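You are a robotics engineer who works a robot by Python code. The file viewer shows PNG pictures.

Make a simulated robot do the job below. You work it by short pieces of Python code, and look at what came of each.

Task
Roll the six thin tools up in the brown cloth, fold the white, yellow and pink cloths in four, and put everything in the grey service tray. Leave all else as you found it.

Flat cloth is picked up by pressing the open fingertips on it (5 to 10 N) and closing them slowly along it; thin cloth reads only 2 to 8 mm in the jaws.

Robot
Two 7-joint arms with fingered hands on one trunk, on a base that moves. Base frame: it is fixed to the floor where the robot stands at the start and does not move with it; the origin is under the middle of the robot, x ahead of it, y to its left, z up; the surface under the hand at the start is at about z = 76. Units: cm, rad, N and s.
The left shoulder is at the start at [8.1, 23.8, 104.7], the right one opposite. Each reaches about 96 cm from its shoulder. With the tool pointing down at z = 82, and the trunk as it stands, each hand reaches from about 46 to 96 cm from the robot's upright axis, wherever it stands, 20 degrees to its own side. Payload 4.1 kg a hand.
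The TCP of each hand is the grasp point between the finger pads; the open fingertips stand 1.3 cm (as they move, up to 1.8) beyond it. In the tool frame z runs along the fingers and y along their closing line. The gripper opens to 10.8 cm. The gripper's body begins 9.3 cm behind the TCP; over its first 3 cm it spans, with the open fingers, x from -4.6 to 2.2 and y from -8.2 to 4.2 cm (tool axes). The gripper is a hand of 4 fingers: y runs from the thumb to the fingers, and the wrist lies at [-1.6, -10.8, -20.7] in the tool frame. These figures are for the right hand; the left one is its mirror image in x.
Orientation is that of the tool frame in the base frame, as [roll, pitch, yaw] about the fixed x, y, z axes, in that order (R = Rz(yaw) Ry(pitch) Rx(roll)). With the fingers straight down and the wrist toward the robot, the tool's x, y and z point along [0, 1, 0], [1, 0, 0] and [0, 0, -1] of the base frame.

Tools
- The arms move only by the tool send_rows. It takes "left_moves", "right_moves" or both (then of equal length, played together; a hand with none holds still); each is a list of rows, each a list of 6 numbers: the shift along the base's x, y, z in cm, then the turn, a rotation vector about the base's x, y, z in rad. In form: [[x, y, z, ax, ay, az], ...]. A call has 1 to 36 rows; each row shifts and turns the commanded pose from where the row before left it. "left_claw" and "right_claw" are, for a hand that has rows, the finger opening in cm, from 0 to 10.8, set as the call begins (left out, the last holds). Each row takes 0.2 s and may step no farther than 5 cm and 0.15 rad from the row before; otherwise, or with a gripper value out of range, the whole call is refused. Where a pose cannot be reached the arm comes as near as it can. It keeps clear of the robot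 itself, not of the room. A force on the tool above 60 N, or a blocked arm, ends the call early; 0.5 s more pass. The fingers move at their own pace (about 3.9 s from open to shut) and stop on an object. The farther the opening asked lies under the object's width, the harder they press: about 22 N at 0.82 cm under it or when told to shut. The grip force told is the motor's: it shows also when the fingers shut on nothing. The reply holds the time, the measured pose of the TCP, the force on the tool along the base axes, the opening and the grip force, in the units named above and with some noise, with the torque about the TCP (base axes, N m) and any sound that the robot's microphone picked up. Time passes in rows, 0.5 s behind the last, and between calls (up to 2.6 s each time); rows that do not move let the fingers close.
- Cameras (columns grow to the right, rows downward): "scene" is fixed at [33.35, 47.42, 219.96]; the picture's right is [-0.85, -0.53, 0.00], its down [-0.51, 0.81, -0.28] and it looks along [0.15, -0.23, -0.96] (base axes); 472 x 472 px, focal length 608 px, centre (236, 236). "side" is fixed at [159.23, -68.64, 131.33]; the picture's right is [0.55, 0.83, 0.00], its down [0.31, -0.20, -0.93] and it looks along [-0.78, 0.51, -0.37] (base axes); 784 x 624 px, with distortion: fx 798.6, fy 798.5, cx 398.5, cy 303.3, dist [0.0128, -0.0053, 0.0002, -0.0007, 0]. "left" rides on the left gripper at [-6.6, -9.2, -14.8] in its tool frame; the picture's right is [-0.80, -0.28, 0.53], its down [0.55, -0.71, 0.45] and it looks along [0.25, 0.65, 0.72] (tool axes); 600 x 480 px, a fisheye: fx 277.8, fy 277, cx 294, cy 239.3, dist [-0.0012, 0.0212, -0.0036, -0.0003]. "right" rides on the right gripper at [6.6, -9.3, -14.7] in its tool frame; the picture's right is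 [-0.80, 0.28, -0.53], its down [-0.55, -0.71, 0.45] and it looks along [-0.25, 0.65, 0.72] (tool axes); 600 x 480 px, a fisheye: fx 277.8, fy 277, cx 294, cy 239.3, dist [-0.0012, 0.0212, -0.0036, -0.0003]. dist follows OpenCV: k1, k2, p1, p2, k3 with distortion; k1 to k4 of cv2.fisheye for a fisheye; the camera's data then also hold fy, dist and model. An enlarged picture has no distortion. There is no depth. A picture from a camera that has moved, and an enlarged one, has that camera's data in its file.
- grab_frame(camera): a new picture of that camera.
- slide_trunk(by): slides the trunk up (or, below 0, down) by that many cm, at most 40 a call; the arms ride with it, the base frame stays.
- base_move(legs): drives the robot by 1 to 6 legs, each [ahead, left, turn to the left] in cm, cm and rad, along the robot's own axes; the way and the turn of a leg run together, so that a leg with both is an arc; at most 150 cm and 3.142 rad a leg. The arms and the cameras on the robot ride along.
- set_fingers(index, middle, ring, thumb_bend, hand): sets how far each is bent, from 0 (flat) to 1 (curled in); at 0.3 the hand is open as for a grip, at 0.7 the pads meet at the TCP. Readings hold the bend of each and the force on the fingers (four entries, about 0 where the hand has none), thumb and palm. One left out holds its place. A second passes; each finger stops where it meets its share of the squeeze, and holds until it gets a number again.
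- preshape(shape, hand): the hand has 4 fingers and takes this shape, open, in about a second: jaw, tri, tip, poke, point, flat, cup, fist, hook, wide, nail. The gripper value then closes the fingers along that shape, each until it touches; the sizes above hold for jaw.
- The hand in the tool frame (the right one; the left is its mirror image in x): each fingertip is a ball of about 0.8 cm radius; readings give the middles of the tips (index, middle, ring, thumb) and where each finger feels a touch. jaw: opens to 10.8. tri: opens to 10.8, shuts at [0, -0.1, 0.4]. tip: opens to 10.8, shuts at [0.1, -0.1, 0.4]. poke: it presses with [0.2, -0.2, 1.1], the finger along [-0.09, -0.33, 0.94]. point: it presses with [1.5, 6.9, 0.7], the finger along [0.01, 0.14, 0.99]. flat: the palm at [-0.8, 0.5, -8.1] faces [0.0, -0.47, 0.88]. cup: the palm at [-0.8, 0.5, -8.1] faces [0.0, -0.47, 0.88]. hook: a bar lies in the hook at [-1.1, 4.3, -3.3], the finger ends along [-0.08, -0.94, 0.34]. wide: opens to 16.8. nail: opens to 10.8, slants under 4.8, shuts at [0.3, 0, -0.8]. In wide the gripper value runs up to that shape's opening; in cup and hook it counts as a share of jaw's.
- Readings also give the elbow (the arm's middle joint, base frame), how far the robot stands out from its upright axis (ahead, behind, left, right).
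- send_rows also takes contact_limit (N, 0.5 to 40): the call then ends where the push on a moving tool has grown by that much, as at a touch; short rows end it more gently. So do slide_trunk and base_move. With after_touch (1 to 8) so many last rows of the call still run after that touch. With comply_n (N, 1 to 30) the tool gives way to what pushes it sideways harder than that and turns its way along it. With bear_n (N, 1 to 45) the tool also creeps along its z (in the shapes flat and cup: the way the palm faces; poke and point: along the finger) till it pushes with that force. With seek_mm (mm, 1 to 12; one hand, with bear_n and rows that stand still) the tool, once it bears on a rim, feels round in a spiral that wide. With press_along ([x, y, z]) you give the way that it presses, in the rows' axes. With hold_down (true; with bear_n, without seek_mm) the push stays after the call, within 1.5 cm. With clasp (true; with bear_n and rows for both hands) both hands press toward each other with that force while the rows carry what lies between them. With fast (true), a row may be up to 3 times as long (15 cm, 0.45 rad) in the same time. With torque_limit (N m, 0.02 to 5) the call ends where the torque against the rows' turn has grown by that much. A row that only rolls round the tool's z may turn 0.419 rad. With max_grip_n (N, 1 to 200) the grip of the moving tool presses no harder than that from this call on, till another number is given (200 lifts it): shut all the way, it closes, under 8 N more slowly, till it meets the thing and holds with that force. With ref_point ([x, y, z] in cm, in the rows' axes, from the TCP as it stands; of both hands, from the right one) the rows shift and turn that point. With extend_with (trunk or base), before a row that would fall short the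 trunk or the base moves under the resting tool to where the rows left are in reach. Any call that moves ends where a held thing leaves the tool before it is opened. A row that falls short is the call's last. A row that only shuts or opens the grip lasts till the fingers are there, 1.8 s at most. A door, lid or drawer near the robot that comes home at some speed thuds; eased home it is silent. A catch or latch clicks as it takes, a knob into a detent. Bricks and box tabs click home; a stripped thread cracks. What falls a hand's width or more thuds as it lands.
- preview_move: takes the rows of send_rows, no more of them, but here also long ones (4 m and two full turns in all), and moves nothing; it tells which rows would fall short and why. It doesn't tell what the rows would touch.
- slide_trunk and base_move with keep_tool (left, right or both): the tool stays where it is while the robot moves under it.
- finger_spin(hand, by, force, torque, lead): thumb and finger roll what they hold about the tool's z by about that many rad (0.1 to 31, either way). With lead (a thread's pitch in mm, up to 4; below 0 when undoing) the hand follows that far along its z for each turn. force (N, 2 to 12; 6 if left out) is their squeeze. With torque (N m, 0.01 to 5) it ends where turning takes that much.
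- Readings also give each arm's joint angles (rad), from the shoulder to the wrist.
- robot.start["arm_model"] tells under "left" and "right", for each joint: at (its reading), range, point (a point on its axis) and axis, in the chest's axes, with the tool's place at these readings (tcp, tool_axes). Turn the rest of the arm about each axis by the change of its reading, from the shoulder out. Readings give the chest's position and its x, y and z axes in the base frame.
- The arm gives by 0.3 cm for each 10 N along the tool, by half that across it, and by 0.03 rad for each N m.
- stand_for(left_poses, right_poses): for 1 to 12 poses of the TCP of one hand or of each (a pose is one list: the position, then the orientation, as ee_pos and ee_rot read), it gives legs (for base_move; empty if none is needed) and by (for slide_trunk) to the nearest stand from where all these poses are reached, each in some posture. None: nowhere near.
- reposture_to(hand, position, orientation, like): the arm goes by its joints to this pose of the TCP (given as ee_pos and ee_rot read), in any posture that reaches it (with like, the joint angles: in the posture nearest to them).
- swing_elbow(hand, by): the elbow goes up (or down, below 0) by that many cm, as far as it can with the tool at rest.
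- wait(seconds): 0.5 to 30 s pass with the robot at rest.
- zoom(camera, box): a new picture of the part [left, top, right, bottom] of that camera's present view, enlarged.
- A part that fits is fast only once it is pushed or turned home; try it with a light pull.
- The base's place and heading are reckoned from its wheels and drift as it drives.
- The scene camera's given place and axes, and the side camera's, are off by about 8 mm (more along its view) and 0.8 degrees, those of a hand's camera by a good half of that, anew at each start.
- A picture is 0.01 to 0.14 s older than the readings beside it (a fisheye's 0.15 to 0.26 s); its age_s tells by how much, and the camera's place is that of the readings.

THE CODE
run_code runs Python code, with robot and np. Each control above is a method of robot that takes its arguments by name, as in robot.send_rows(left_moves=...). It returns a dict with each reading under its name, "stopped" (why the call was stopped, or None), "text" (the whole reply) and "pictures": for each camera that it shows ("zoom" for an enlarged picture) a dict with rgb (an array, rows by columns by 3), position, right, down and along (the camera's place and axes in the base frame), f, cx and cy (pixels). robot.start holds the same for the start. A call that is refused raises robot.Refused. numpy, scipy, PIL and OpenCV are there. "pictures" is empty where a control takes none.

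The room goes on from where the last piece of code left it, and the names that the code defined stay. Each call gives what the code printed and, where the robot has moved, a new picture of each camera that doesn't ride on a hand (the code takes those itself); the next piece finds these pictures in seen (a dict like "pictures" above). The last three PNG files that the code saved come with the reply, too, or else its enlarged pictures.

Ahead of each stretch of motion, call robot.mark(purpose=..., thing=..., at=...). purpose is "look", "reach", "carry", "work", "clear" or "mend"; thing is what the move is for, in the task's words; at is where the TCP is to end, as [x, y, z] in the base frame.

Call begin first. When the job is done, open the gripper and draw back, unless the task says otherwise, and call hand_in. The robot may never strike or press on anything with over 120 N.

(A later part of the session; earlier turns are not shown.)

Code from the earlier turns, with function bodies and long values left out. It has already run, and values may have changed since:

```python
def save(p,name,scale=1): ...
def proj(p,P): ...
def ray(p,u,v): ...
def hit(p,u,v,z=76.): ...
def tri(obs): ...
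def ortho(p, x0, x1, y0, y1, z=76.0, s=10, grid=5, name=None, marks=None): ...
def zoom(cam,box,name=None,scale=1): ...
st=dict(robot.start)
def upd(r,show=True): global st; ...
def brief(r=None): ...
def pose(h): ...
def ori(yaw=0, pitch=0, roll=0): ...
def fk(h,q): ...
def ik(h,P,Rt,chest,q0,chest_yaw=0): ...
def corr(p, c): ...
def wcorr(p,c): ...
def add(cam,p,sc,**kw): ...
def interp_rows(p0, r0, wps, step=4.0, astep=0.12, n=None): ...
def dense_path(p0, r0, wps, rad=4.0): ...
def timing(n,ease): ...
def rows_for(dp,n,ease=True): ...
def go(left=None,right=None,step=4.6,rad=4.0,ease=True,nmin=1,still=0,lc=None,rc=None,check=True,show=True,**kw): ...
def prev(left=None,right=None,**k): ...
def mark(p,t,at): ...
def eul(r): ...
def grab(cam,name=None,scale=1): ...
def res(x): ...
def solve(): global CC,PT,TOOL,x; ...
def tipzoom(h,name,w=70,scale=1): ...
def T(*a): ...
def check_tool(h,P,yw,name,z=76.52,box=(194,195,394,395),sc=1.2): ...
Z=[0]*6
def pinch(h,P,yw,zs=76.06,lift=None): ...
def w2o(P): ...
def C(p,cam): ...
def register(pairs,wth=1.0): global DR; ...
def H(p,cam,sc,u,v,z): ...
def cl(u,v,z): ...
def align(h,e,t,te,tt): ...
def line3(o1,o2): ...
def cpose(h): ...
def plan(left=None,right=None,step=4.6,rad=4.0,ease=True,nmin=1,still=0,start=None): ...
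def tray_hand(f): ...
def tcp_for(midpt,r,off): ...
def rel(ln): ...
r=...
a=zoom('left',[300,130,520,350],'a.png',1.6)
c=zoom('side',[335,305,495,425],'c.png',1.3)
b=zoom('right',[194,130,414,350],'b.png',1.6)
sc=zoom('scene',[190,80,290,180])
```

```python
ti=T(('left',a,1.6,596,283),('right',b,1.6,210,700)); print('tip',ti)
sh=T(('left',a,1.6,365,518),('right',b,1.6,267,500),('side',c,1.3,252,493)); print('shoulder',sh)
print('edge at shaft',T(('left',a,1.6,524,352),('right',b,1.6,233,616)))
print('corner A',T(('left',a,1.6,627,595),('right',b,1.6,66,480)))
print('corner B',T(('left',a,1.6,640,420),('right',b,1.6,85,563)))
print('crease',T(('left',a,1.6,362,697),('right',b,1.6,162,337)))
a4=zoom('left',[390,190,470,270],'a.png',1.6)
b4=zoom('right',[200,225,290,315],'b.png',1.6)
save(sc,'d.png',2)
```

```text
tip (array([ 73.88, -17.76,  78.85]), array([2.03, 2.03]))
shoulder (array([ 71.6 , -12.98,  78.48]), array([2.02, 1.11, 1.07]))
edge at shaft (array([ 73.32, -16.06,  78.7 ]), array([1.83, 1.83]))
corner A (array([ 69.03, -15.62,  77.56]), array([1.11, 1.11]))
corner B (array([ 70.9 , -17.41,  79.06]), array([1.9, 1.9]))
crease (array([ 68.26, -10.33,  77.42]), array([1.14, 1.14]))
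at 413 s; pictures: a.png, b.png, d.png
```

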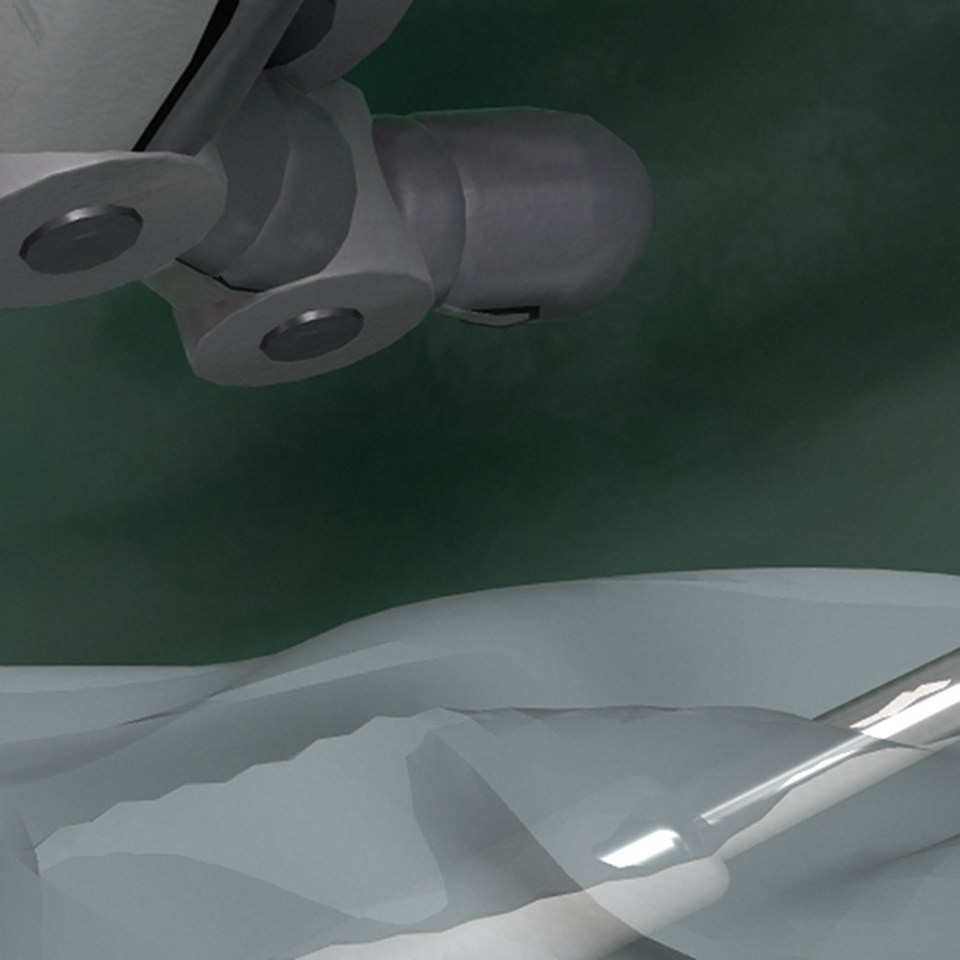

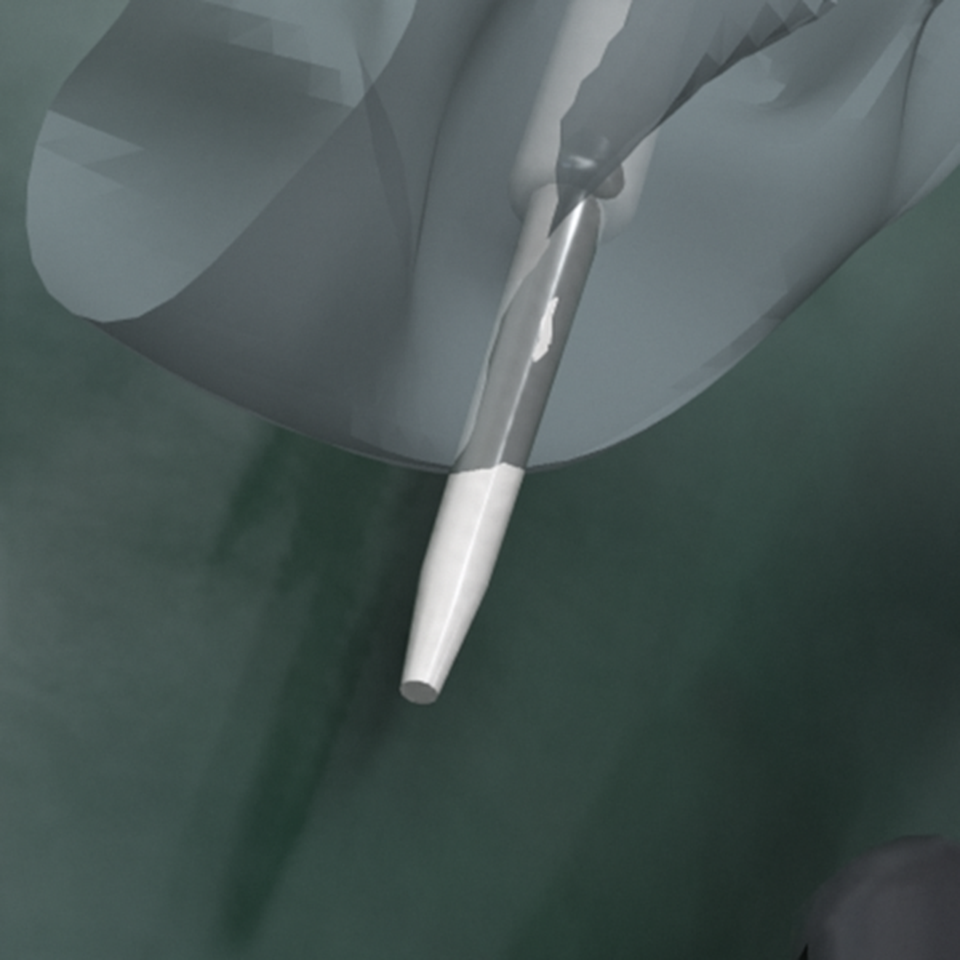

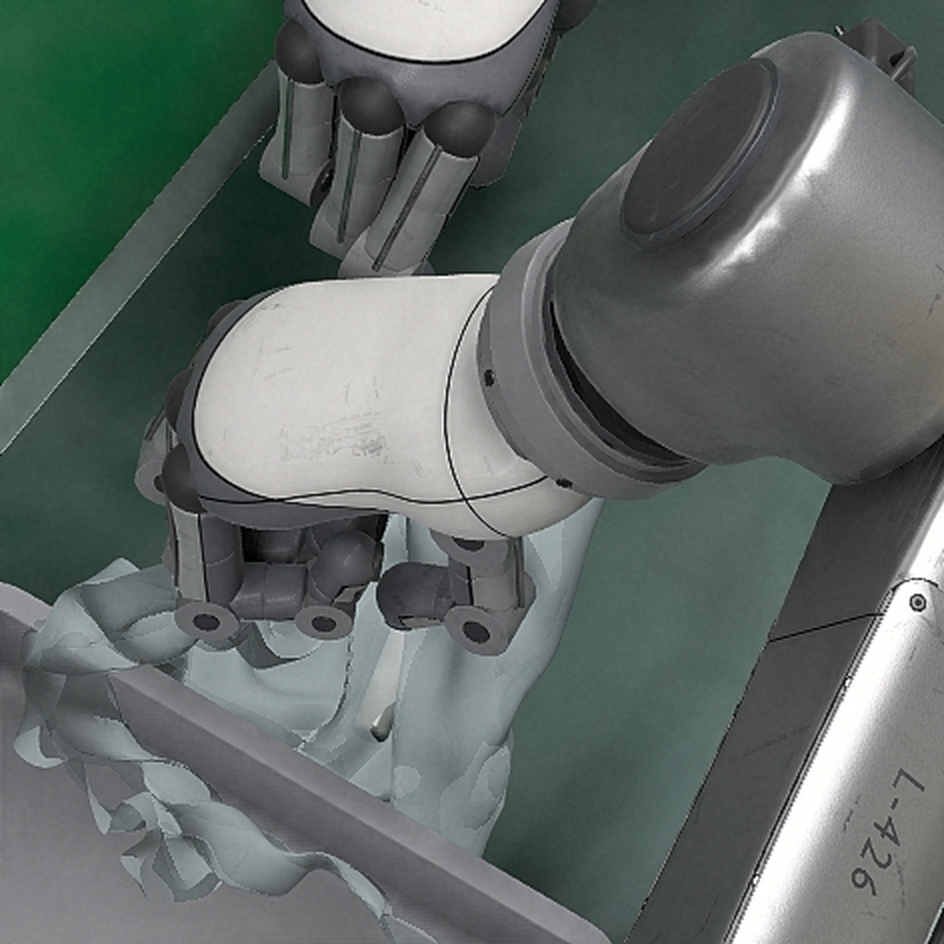

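```python
r=robot.wait(seconds=0.5); upd(r)
a=zoom('left',[300,170,540,410],'a.png',1.6)
c=zoom('side',[335,305,495,425],'c.png',1.3)
b=zoom('right',[174,130,394,350],'b.png',1.6)
```

```text
t=413.5 stopped=None
 L p=[70.13, -4.53, 83.83] r=[-3.138, -0.167, 1.883] F=[0.2, 0.0, -0.6] gap=1.91 g=0.1 elb=[46.6, 21.9, 104.1]
 R p=[74.93, -16.81, 79.3] r=[2.93, -0.003, -3.02] F=[0.5, -0.1, -1.9] gap=3.04 g=0.1 elb=[47.6, -36.6, 111.6]
at 413 s; pictures: scene, side, a.png, c.png, b.png
```

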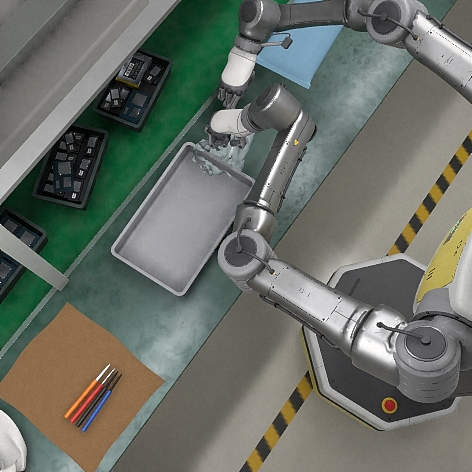

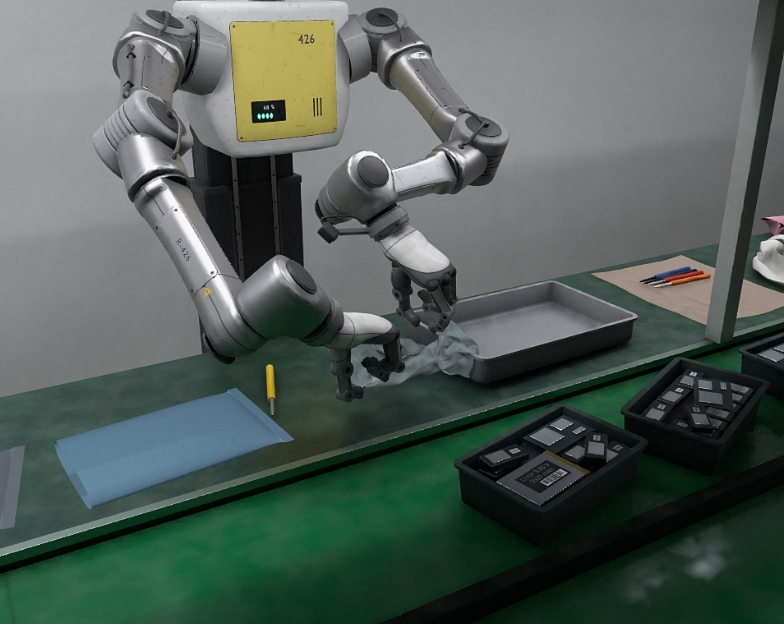

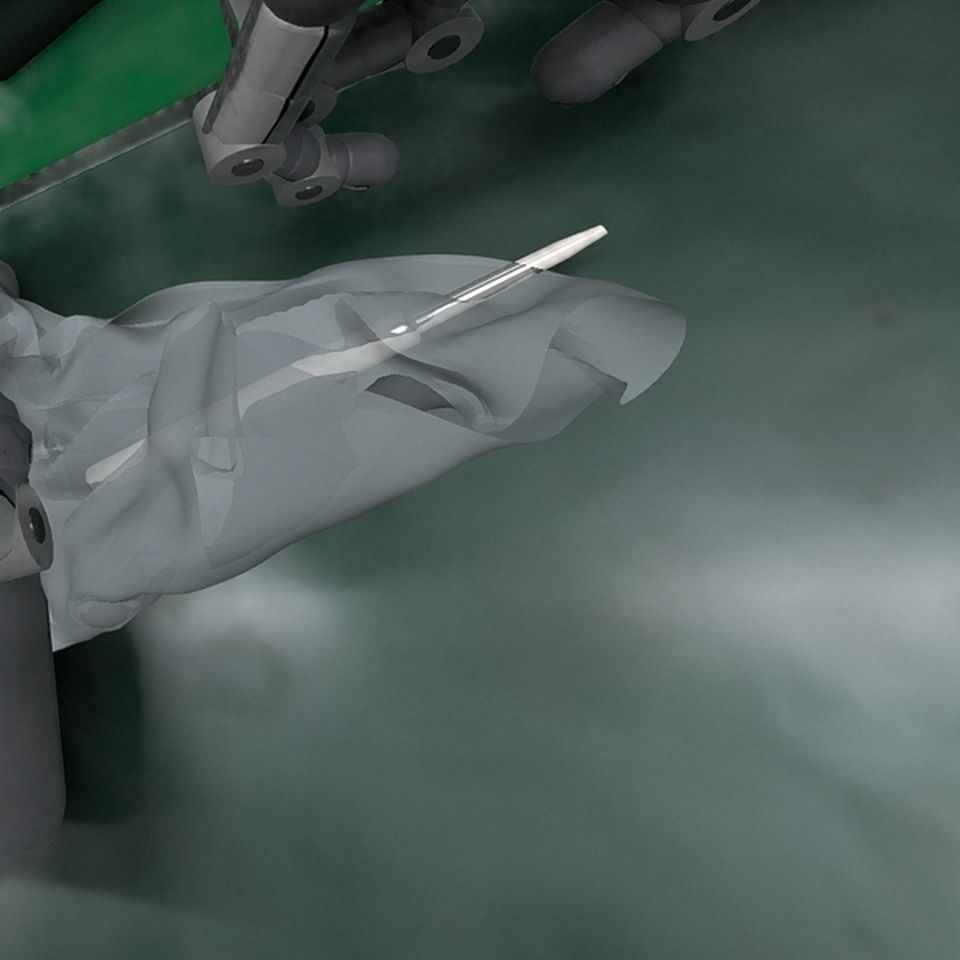

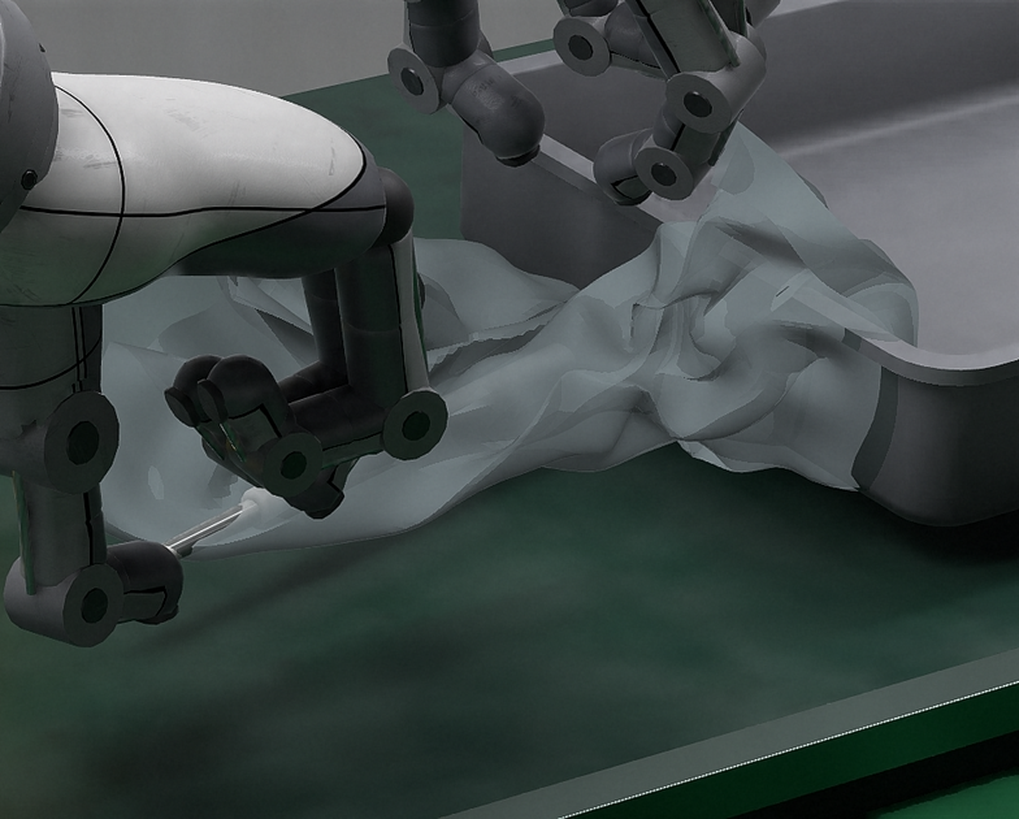

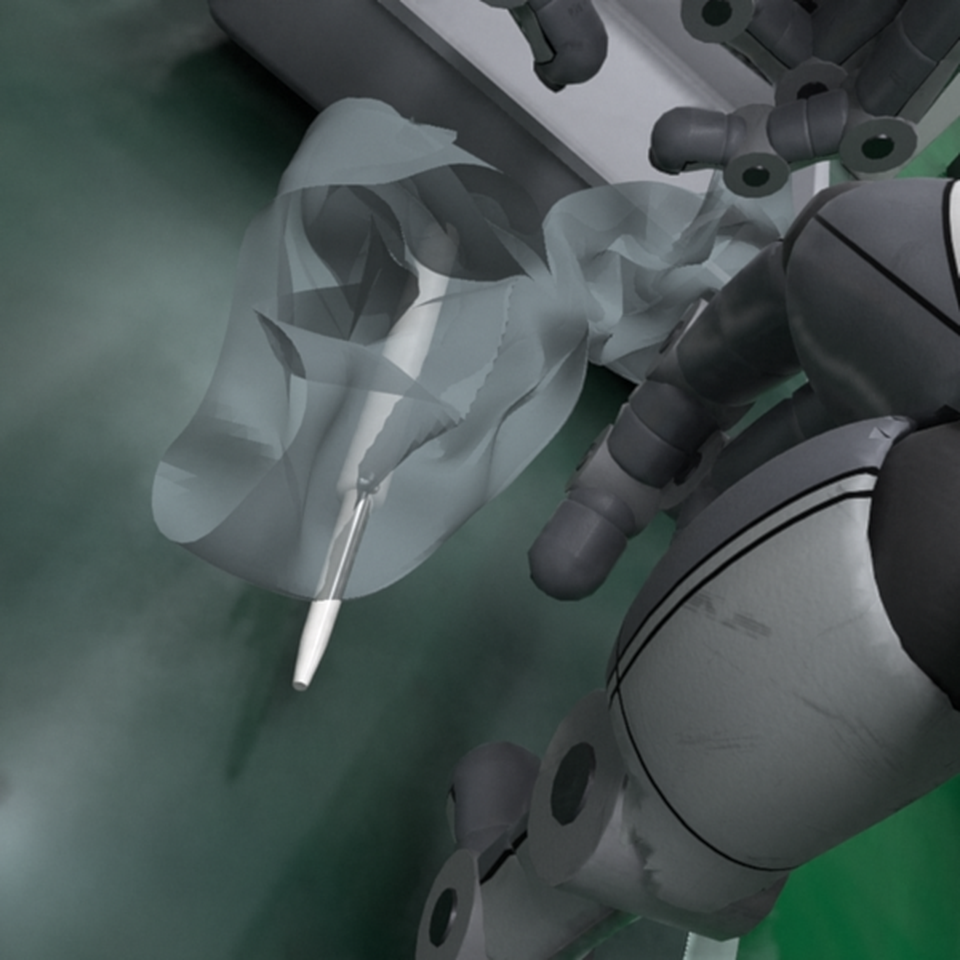

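```python
ti=T(('left',a,1.6,605,230),('right',b,1.6,300,686)); print('tip',ti)
sh=T(('left',a,1.6,405,335),('right',b,1.6,362,492),('side',c,1.3,250,507)); print('shoulder',sh)
print('edge at shaft',T(('left',a,1.6,530,265),('right',b,1.6,325,600)))
print('corner A',T(('left',a,1.6,623,404),('right',b,1.6,160,460)))
print('corner B',T(('left',a,1.6,684,312),('right',b,1.6,178,541)))
print('crease',T(('left',a,1.6,494,430),('right',b,1.6,255,311)))
print('flapcorner',T(('left',a,1.6,214,302),('right',b,1.6,524,275)))
for z in (77,78,79,80,81): print(z,H(a,'left',1.6,90,480,z).round(1))
```

```text
tip (array([ 72.07, -18.41,  77.8 ]), array([0.05, 0.05]))
shoulder (array([ 70.91, -13.8 ,  77.97]), array([0.12, 0.15, 0.06]))
edge at shaft (array([ 71.62, -16.82,  78.11]), array([0.02, 0.02]))
corner A (array([ 67.99, -17.09,  78.68]), array([0.03, 0.03]))
corner B (array([ 69.25, -18.66,  79.22]), array([0.1, 0.1]))
crease (array([ 67.58, -14.92,  80.66]), array([0.04, 0.04]))
flapcorner (array([ 71.06, -10.74,  82.52]), array([0.25, 0.25]))
77 [69.1 -3.  77. ]
78 [68.8 -3.6 78. ]
79 [68.6 -4.2 79. ]
80 [68.4 -4.9 80. ]
81 [68.1 -5.5 81. ]
at 413 s; pictures: none, as the robot has not moved
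```

```python
mark('mend','silver tool',[70,-10.2,81.6])
r=go(left=[([70.2,-9.8,85],ori(0,0,0)),([70.0,-10.2,81.7],ori(-8,0,0))],right=[([75,-26,82],ori(97,-8,0))],step=1.8,rad=1.5,lc=3.6,still=2)
a=zoom('left',[220,150,460,390],'a.png',1.6)
c=zoom('side',[335,305,495,425],'c.png',1.3)
b=zoom('right',[194,90,394,290],'b.png',1.6)
```

```text
t=415.8 stopped=None
 L p=[69.97, -10.1, 81.7] r=[-3.142, 0.002, 1.431] F=[0.8, -0.5, 1.0] gap=3.58 g=0.2 elb=[46.2, 24.8, 103.0]
 R p=[75.03, -26.02, 81.98] r=[3.0, 0.005, -3.02] F=[0.5, 0.5, 0.1] gap=3.04 g=0.1 elb=[46.4, -40.5, 113.9]
at 417 s; pictures: scene, side, a.png, c.png, b.png
```

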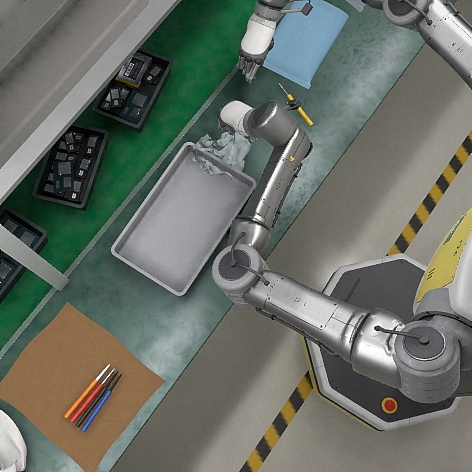

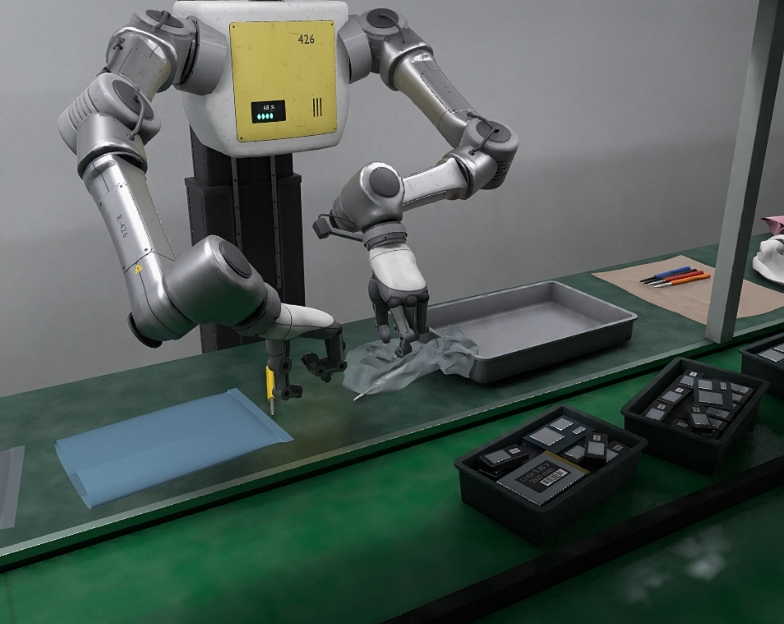

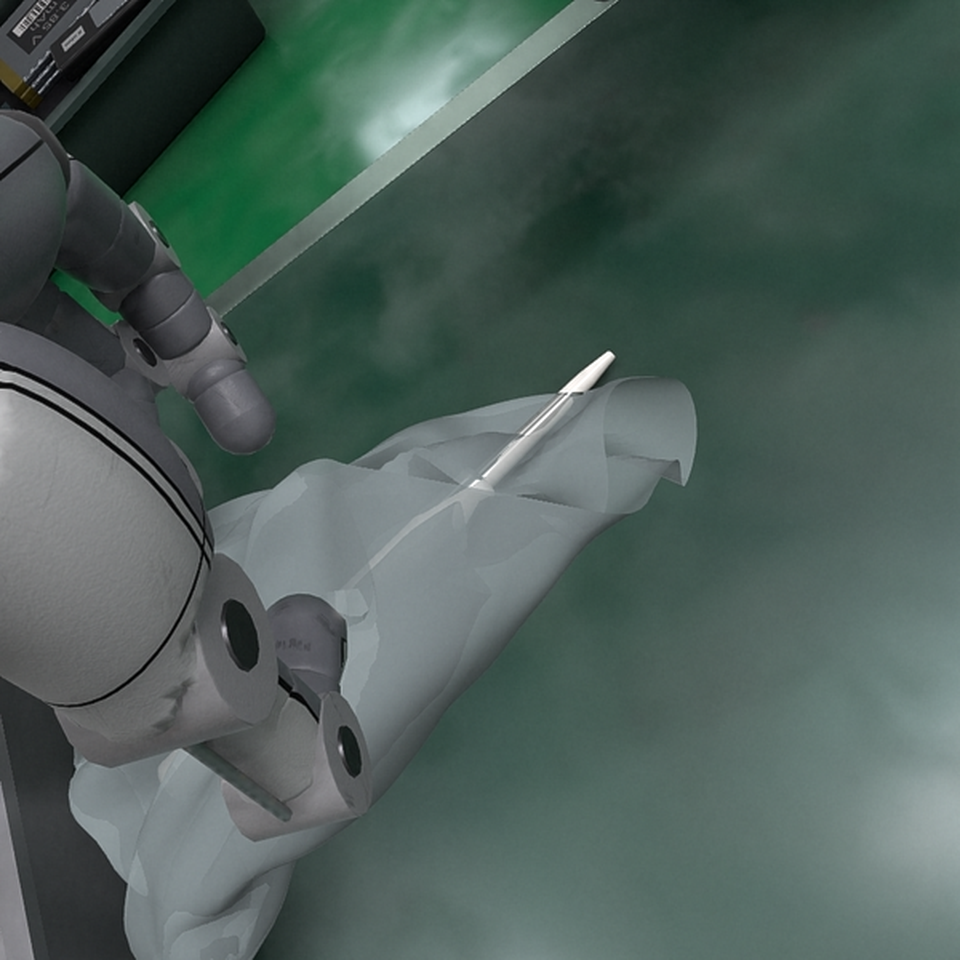

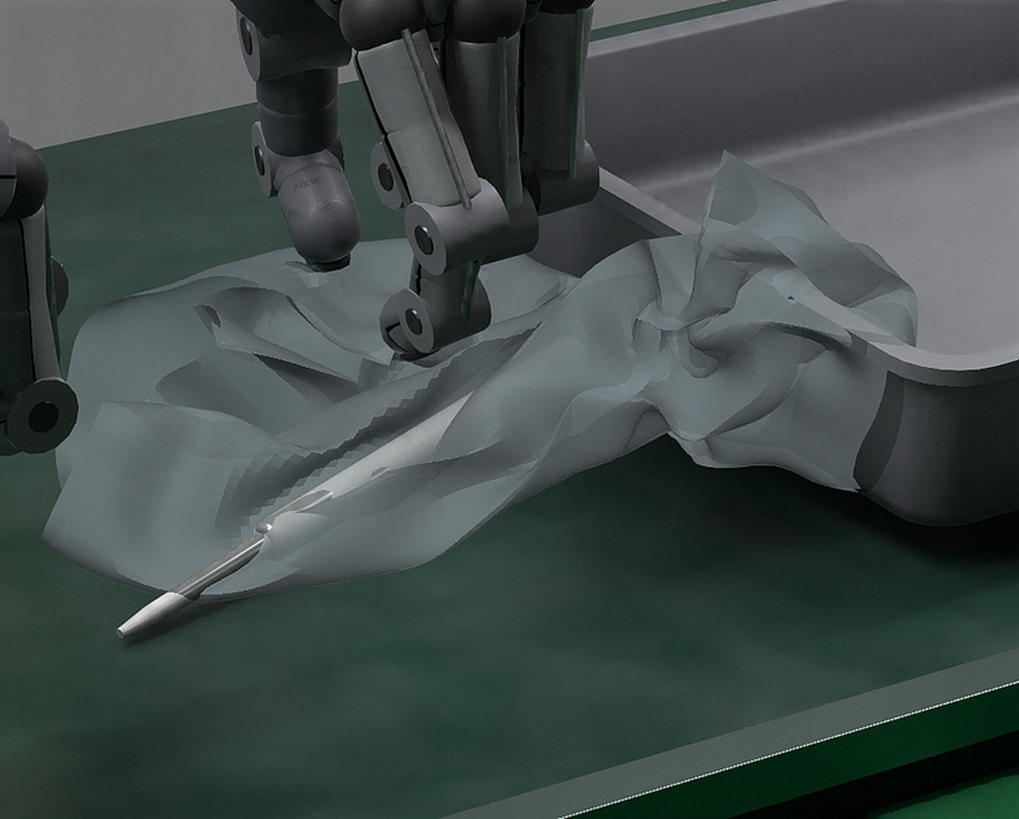

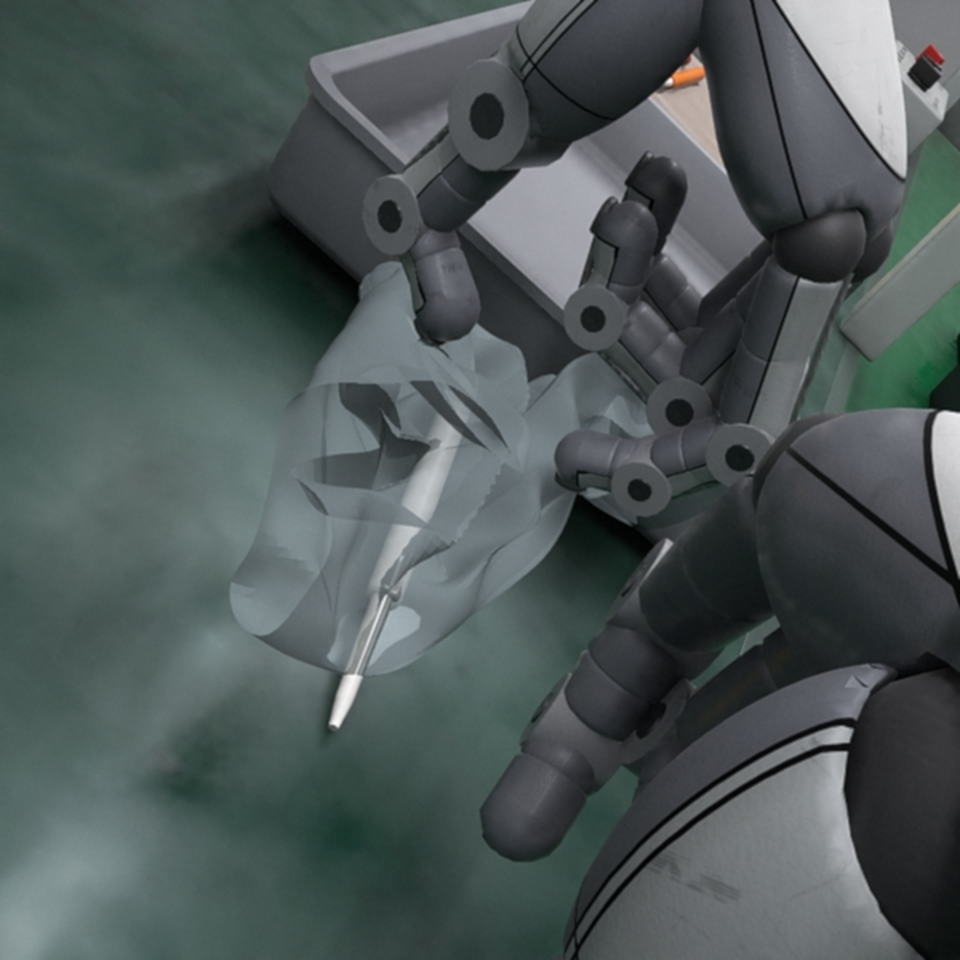

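```python
print('flapcorner',T(('left',a,1.6,322,460),('right',b,1.6,503,450)))
r=go(left=[([69.2,-10.3,83],ori(-5,0,0)),([68.2,-10.4,82.3],ori(0,0,0)),([68.1,-10.4,79.0],ori(0,0,0))],step=0.7,rad=0.8,lc=6.4,still=2)
print(st['left_fingertips'])
a=zoom('left',[200,170,460,430],'a.png',1.6)
c=zoom('side',[335,305,495,425],'c.png',1.3)
b=zoom('right',[194,90,394,290],'b.png',1.6)
```

```text
flapcorner (array([ 70.76, -11.45,  81.59]), array([0.04, 0.04]))
t=422.5 stopped=None
 L p=[68.08, -10.48, 79.06] r=[-3.14, -0.002, 1.564] F=[1.0, 0.6, 2.1] gap=6.38 g=0.0 elb=[45.0, 23.3, 101.0]
 R p=[75.01, -26.02, 81.98] r=[3.0, 0.005, -3.02] F=[0.6, 0.3, 0.2] gap=3.04 g=0.1 elb=[46.4, -40.4, 113.9]
[[-0.03, 3.92, 0.04], [0.88, -0.37, -5.12], [2.7, -0.83, -5.88], [0.42, -3.93, -0.14]]
at 424 s; pictures: scene, side, a.png, c.png, b.png
```

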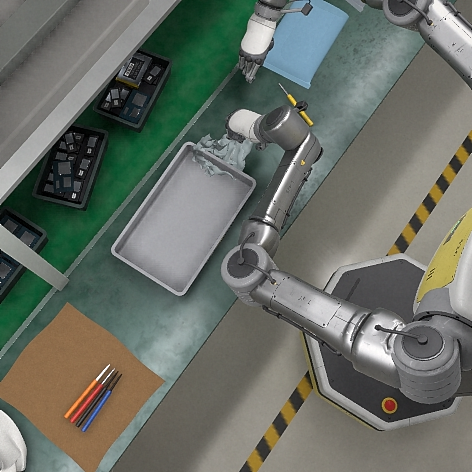

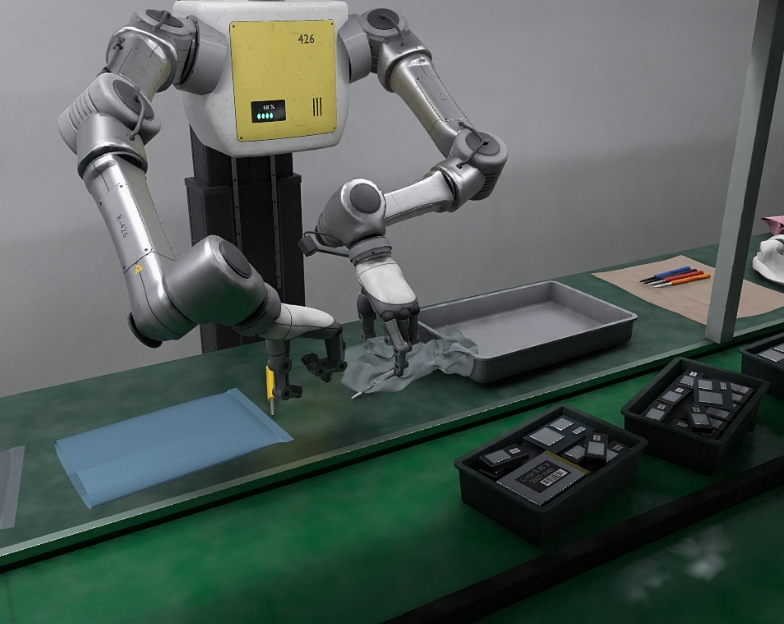

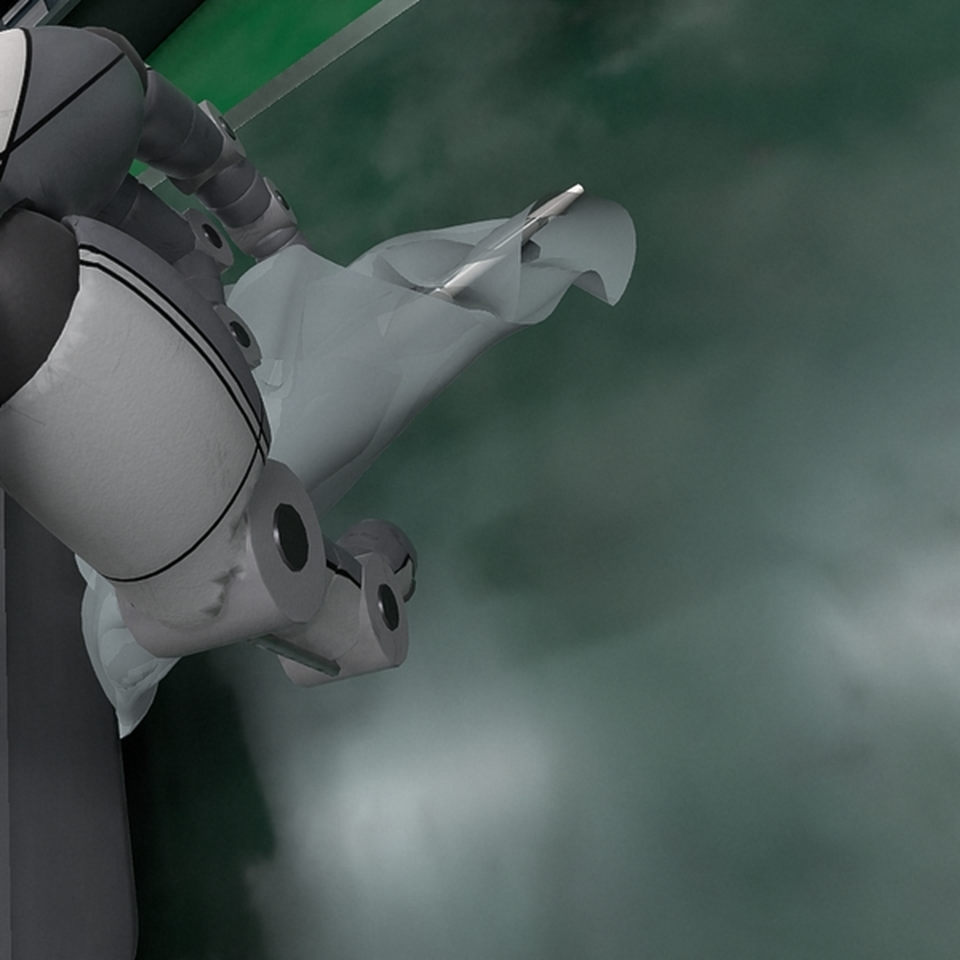

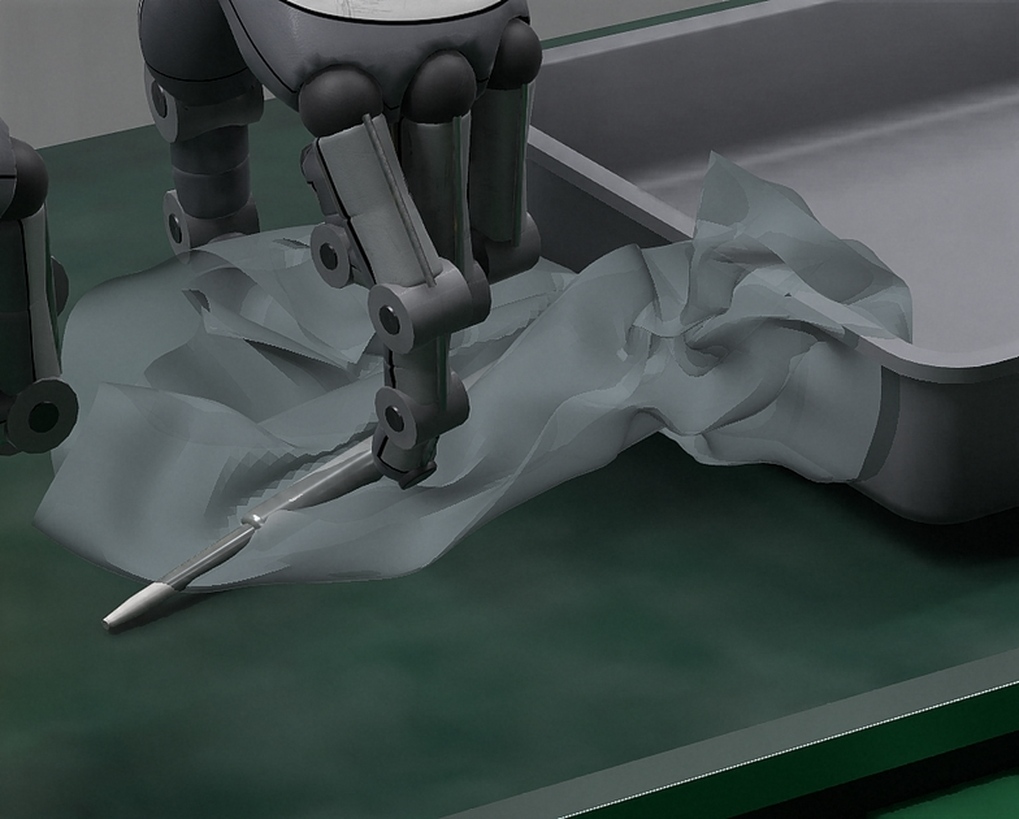

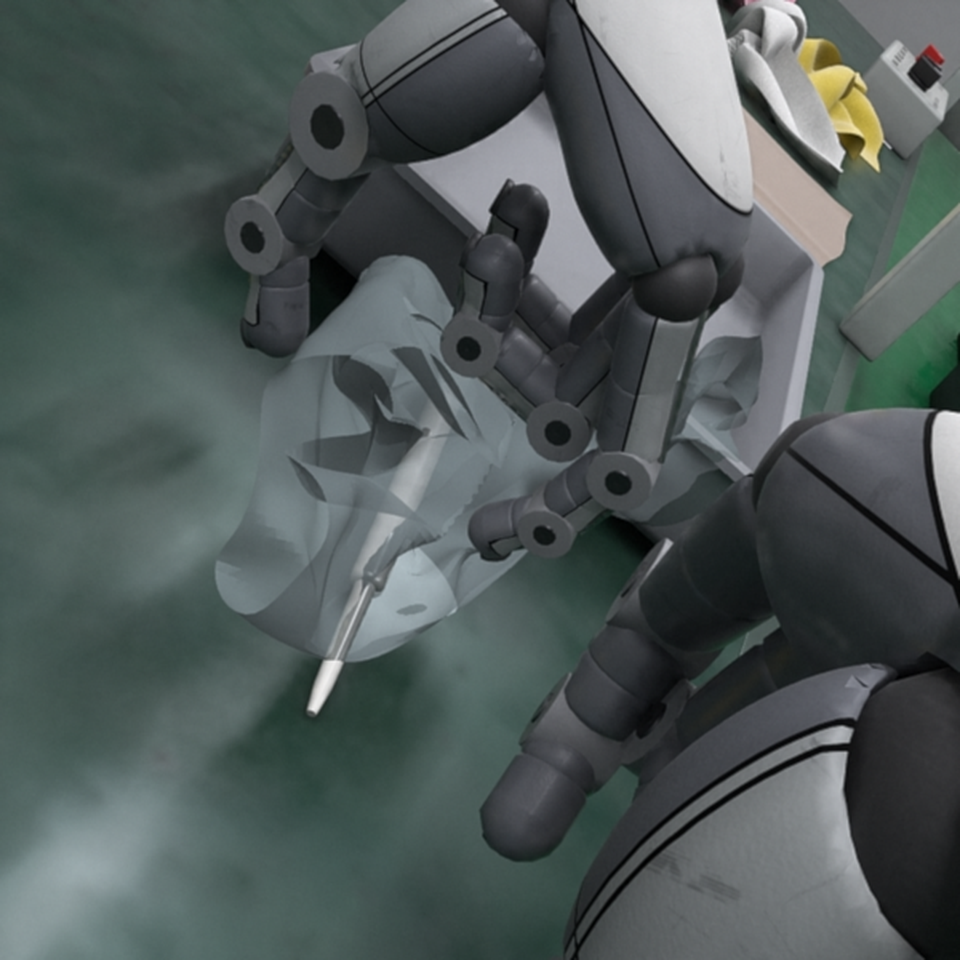

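```python
r=robot.send_rows(left_moves=[[-0.1,0,0.2,0,0,0]]*4+[Z]*10,left_claw=0,max_grip_n=12); upd(r)
print(st['left_fingertips'],st['left_finger forces'])
a=zoom('left',[200,170,460,430],'a.png',1.6)
c=zoom('side',[335,305,495,425],'c.png',1.3)
b=zoom('right',[194,90,394,290],'b.png',1.6)
```

```text
t=429.4 stopped=None
 L p=[67.73, -10.41, 79.76] r=[-3.14, -0.002, 1.564] F=[1.1, 0.5, -1.3] gap=0.0 g=11.7 elb=[45.1, 23.5, 101.1]
 R p=[75.01, -26.0, 81.97] r=[3.0, 0.005, -3.02] F=[0.5, 0.2, 0.2] gap=3.04 g=0.0 elb=[46.4, -40.4, 113.9]
[[-0.29, 0.53, -0.7], [0.97, -0.44, -5.69], [2.63, -0.77, -6.43], [-0.14, -1.22, -0.86]] [0.1, 0.0, 0.0, 0.1, 0.1, 0.1]
at 430 s; pictures: scene, side, a.png, c.png, b.png
```

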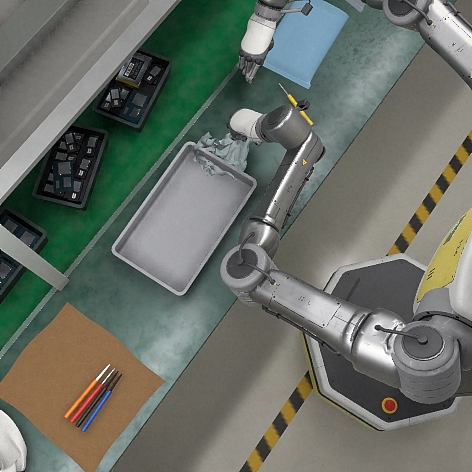

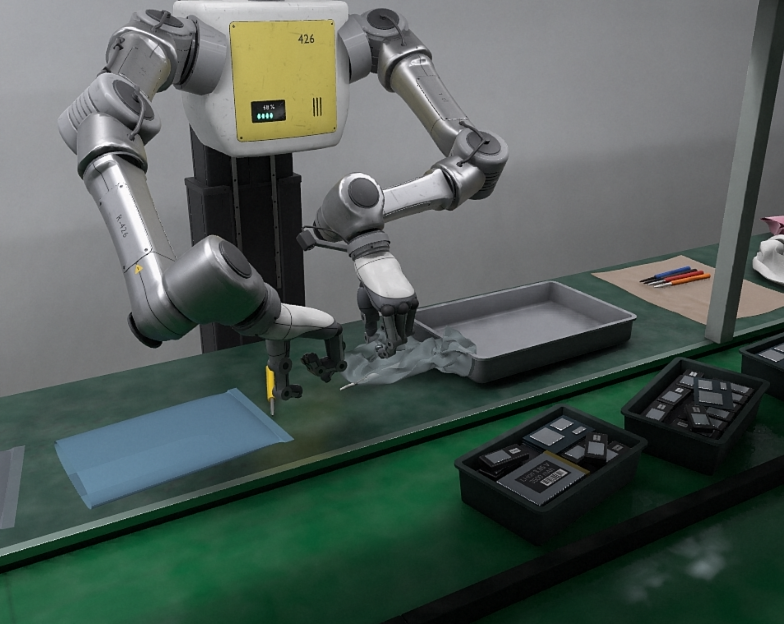

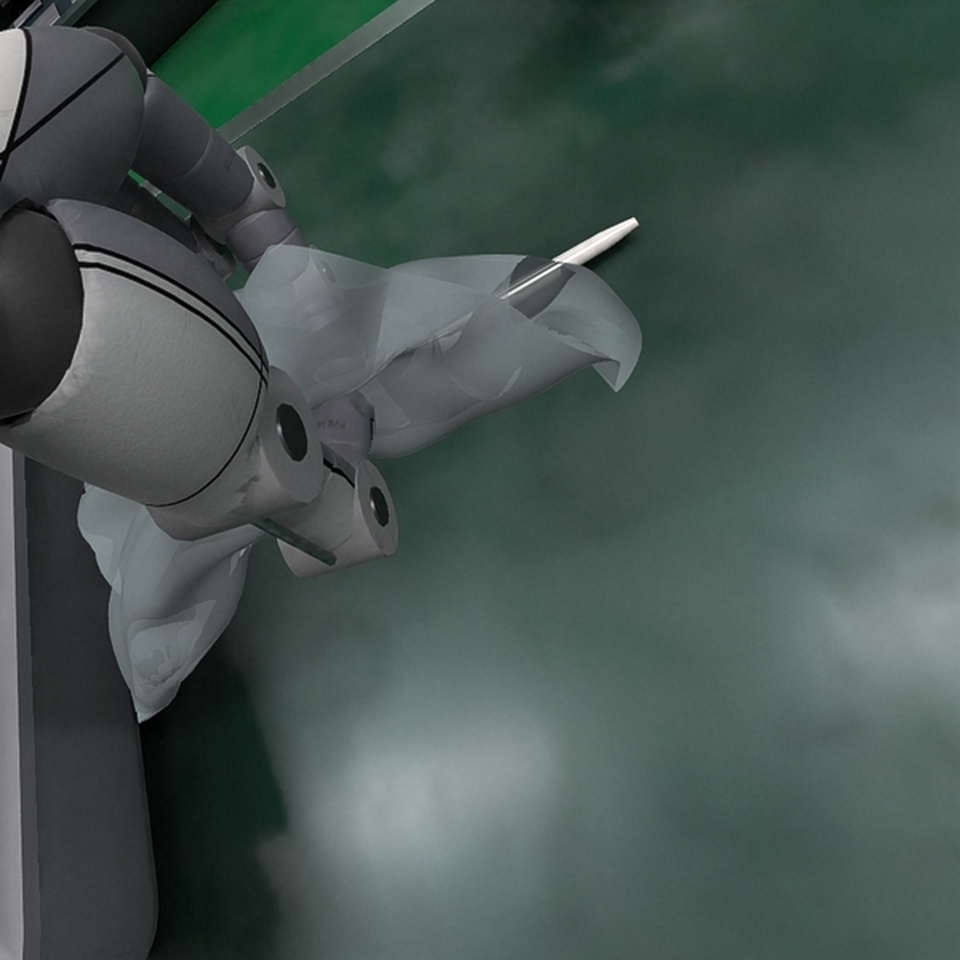

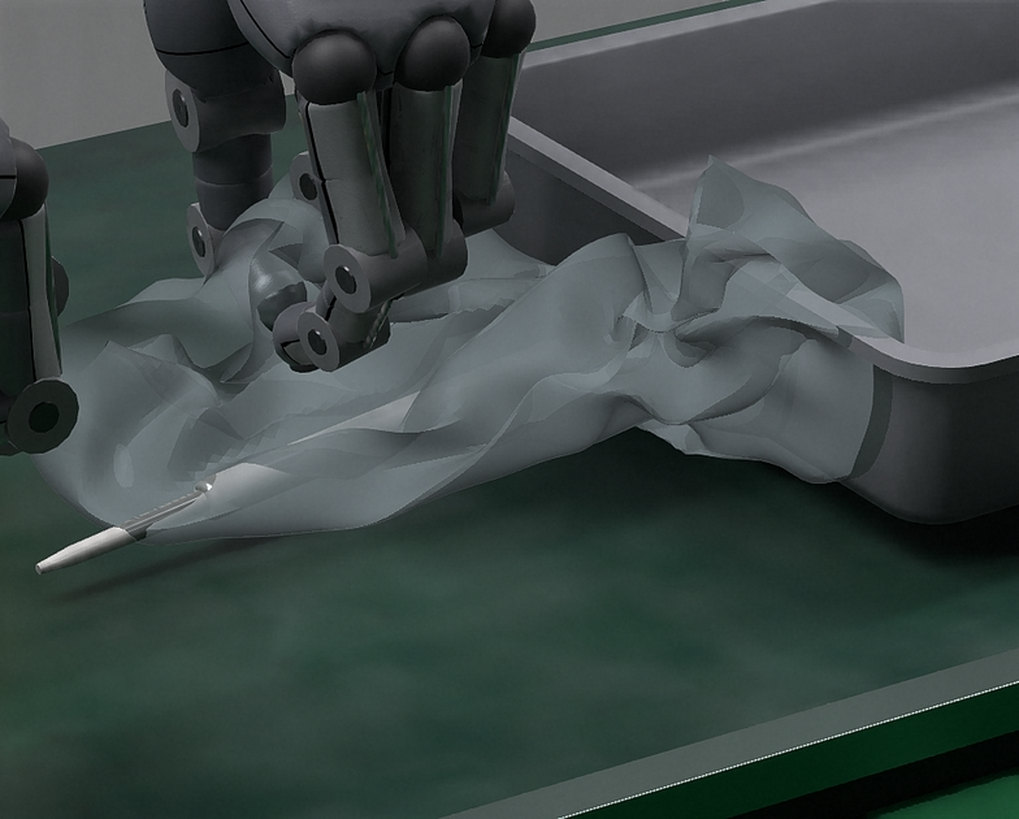

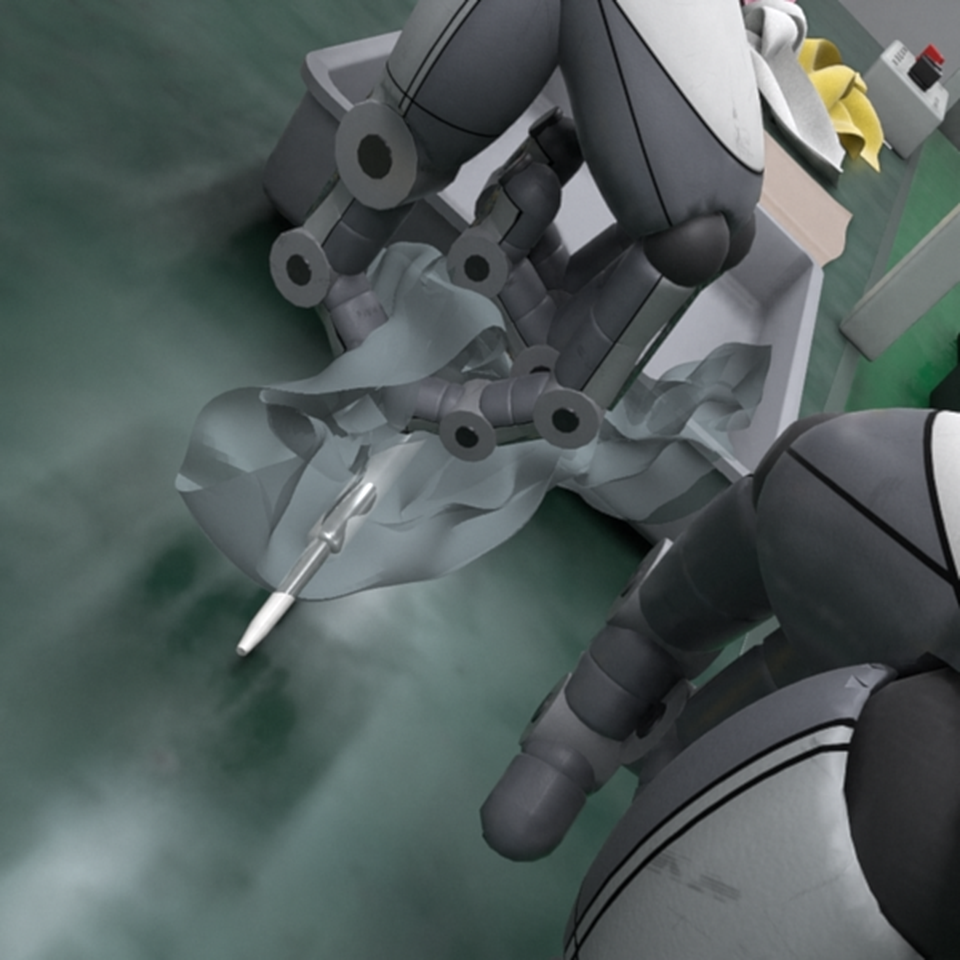

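```python
r=go(left=[([68.5,-9.3,84.5],ori(0,0,0))],step=0.7,still=3)
print(st['left_mean force'])
a=zoom('left',[200,170,460,430],'a.png',1.6)
c=zoom('side',[335,305,495,425],'c.png',1.3)
b=zoom('right',[194,90,394,290],'b.png',1.6)
```

```text
t=435.9 stopped=None
 L p=[68.46, -9.37, 84.59] r=[-3.14, -0.002, 1.573] F=[0.7, 0.0, -3.0] gap=0.0 g=12.3 elb=[46.3, 24.6, 103.4]
 R p=[75.02, -26.01, 81.96] r=[3.0, 0.005, -3.02] F=[0.5, 0.2, 0.2] gap=3.04 g=0.0 elb=[46.4, -40.4, 114.0]
[0.68, -0.11, -2.81]
at 437 s; pictures: scene, side, a.png, c.png, b.png
```

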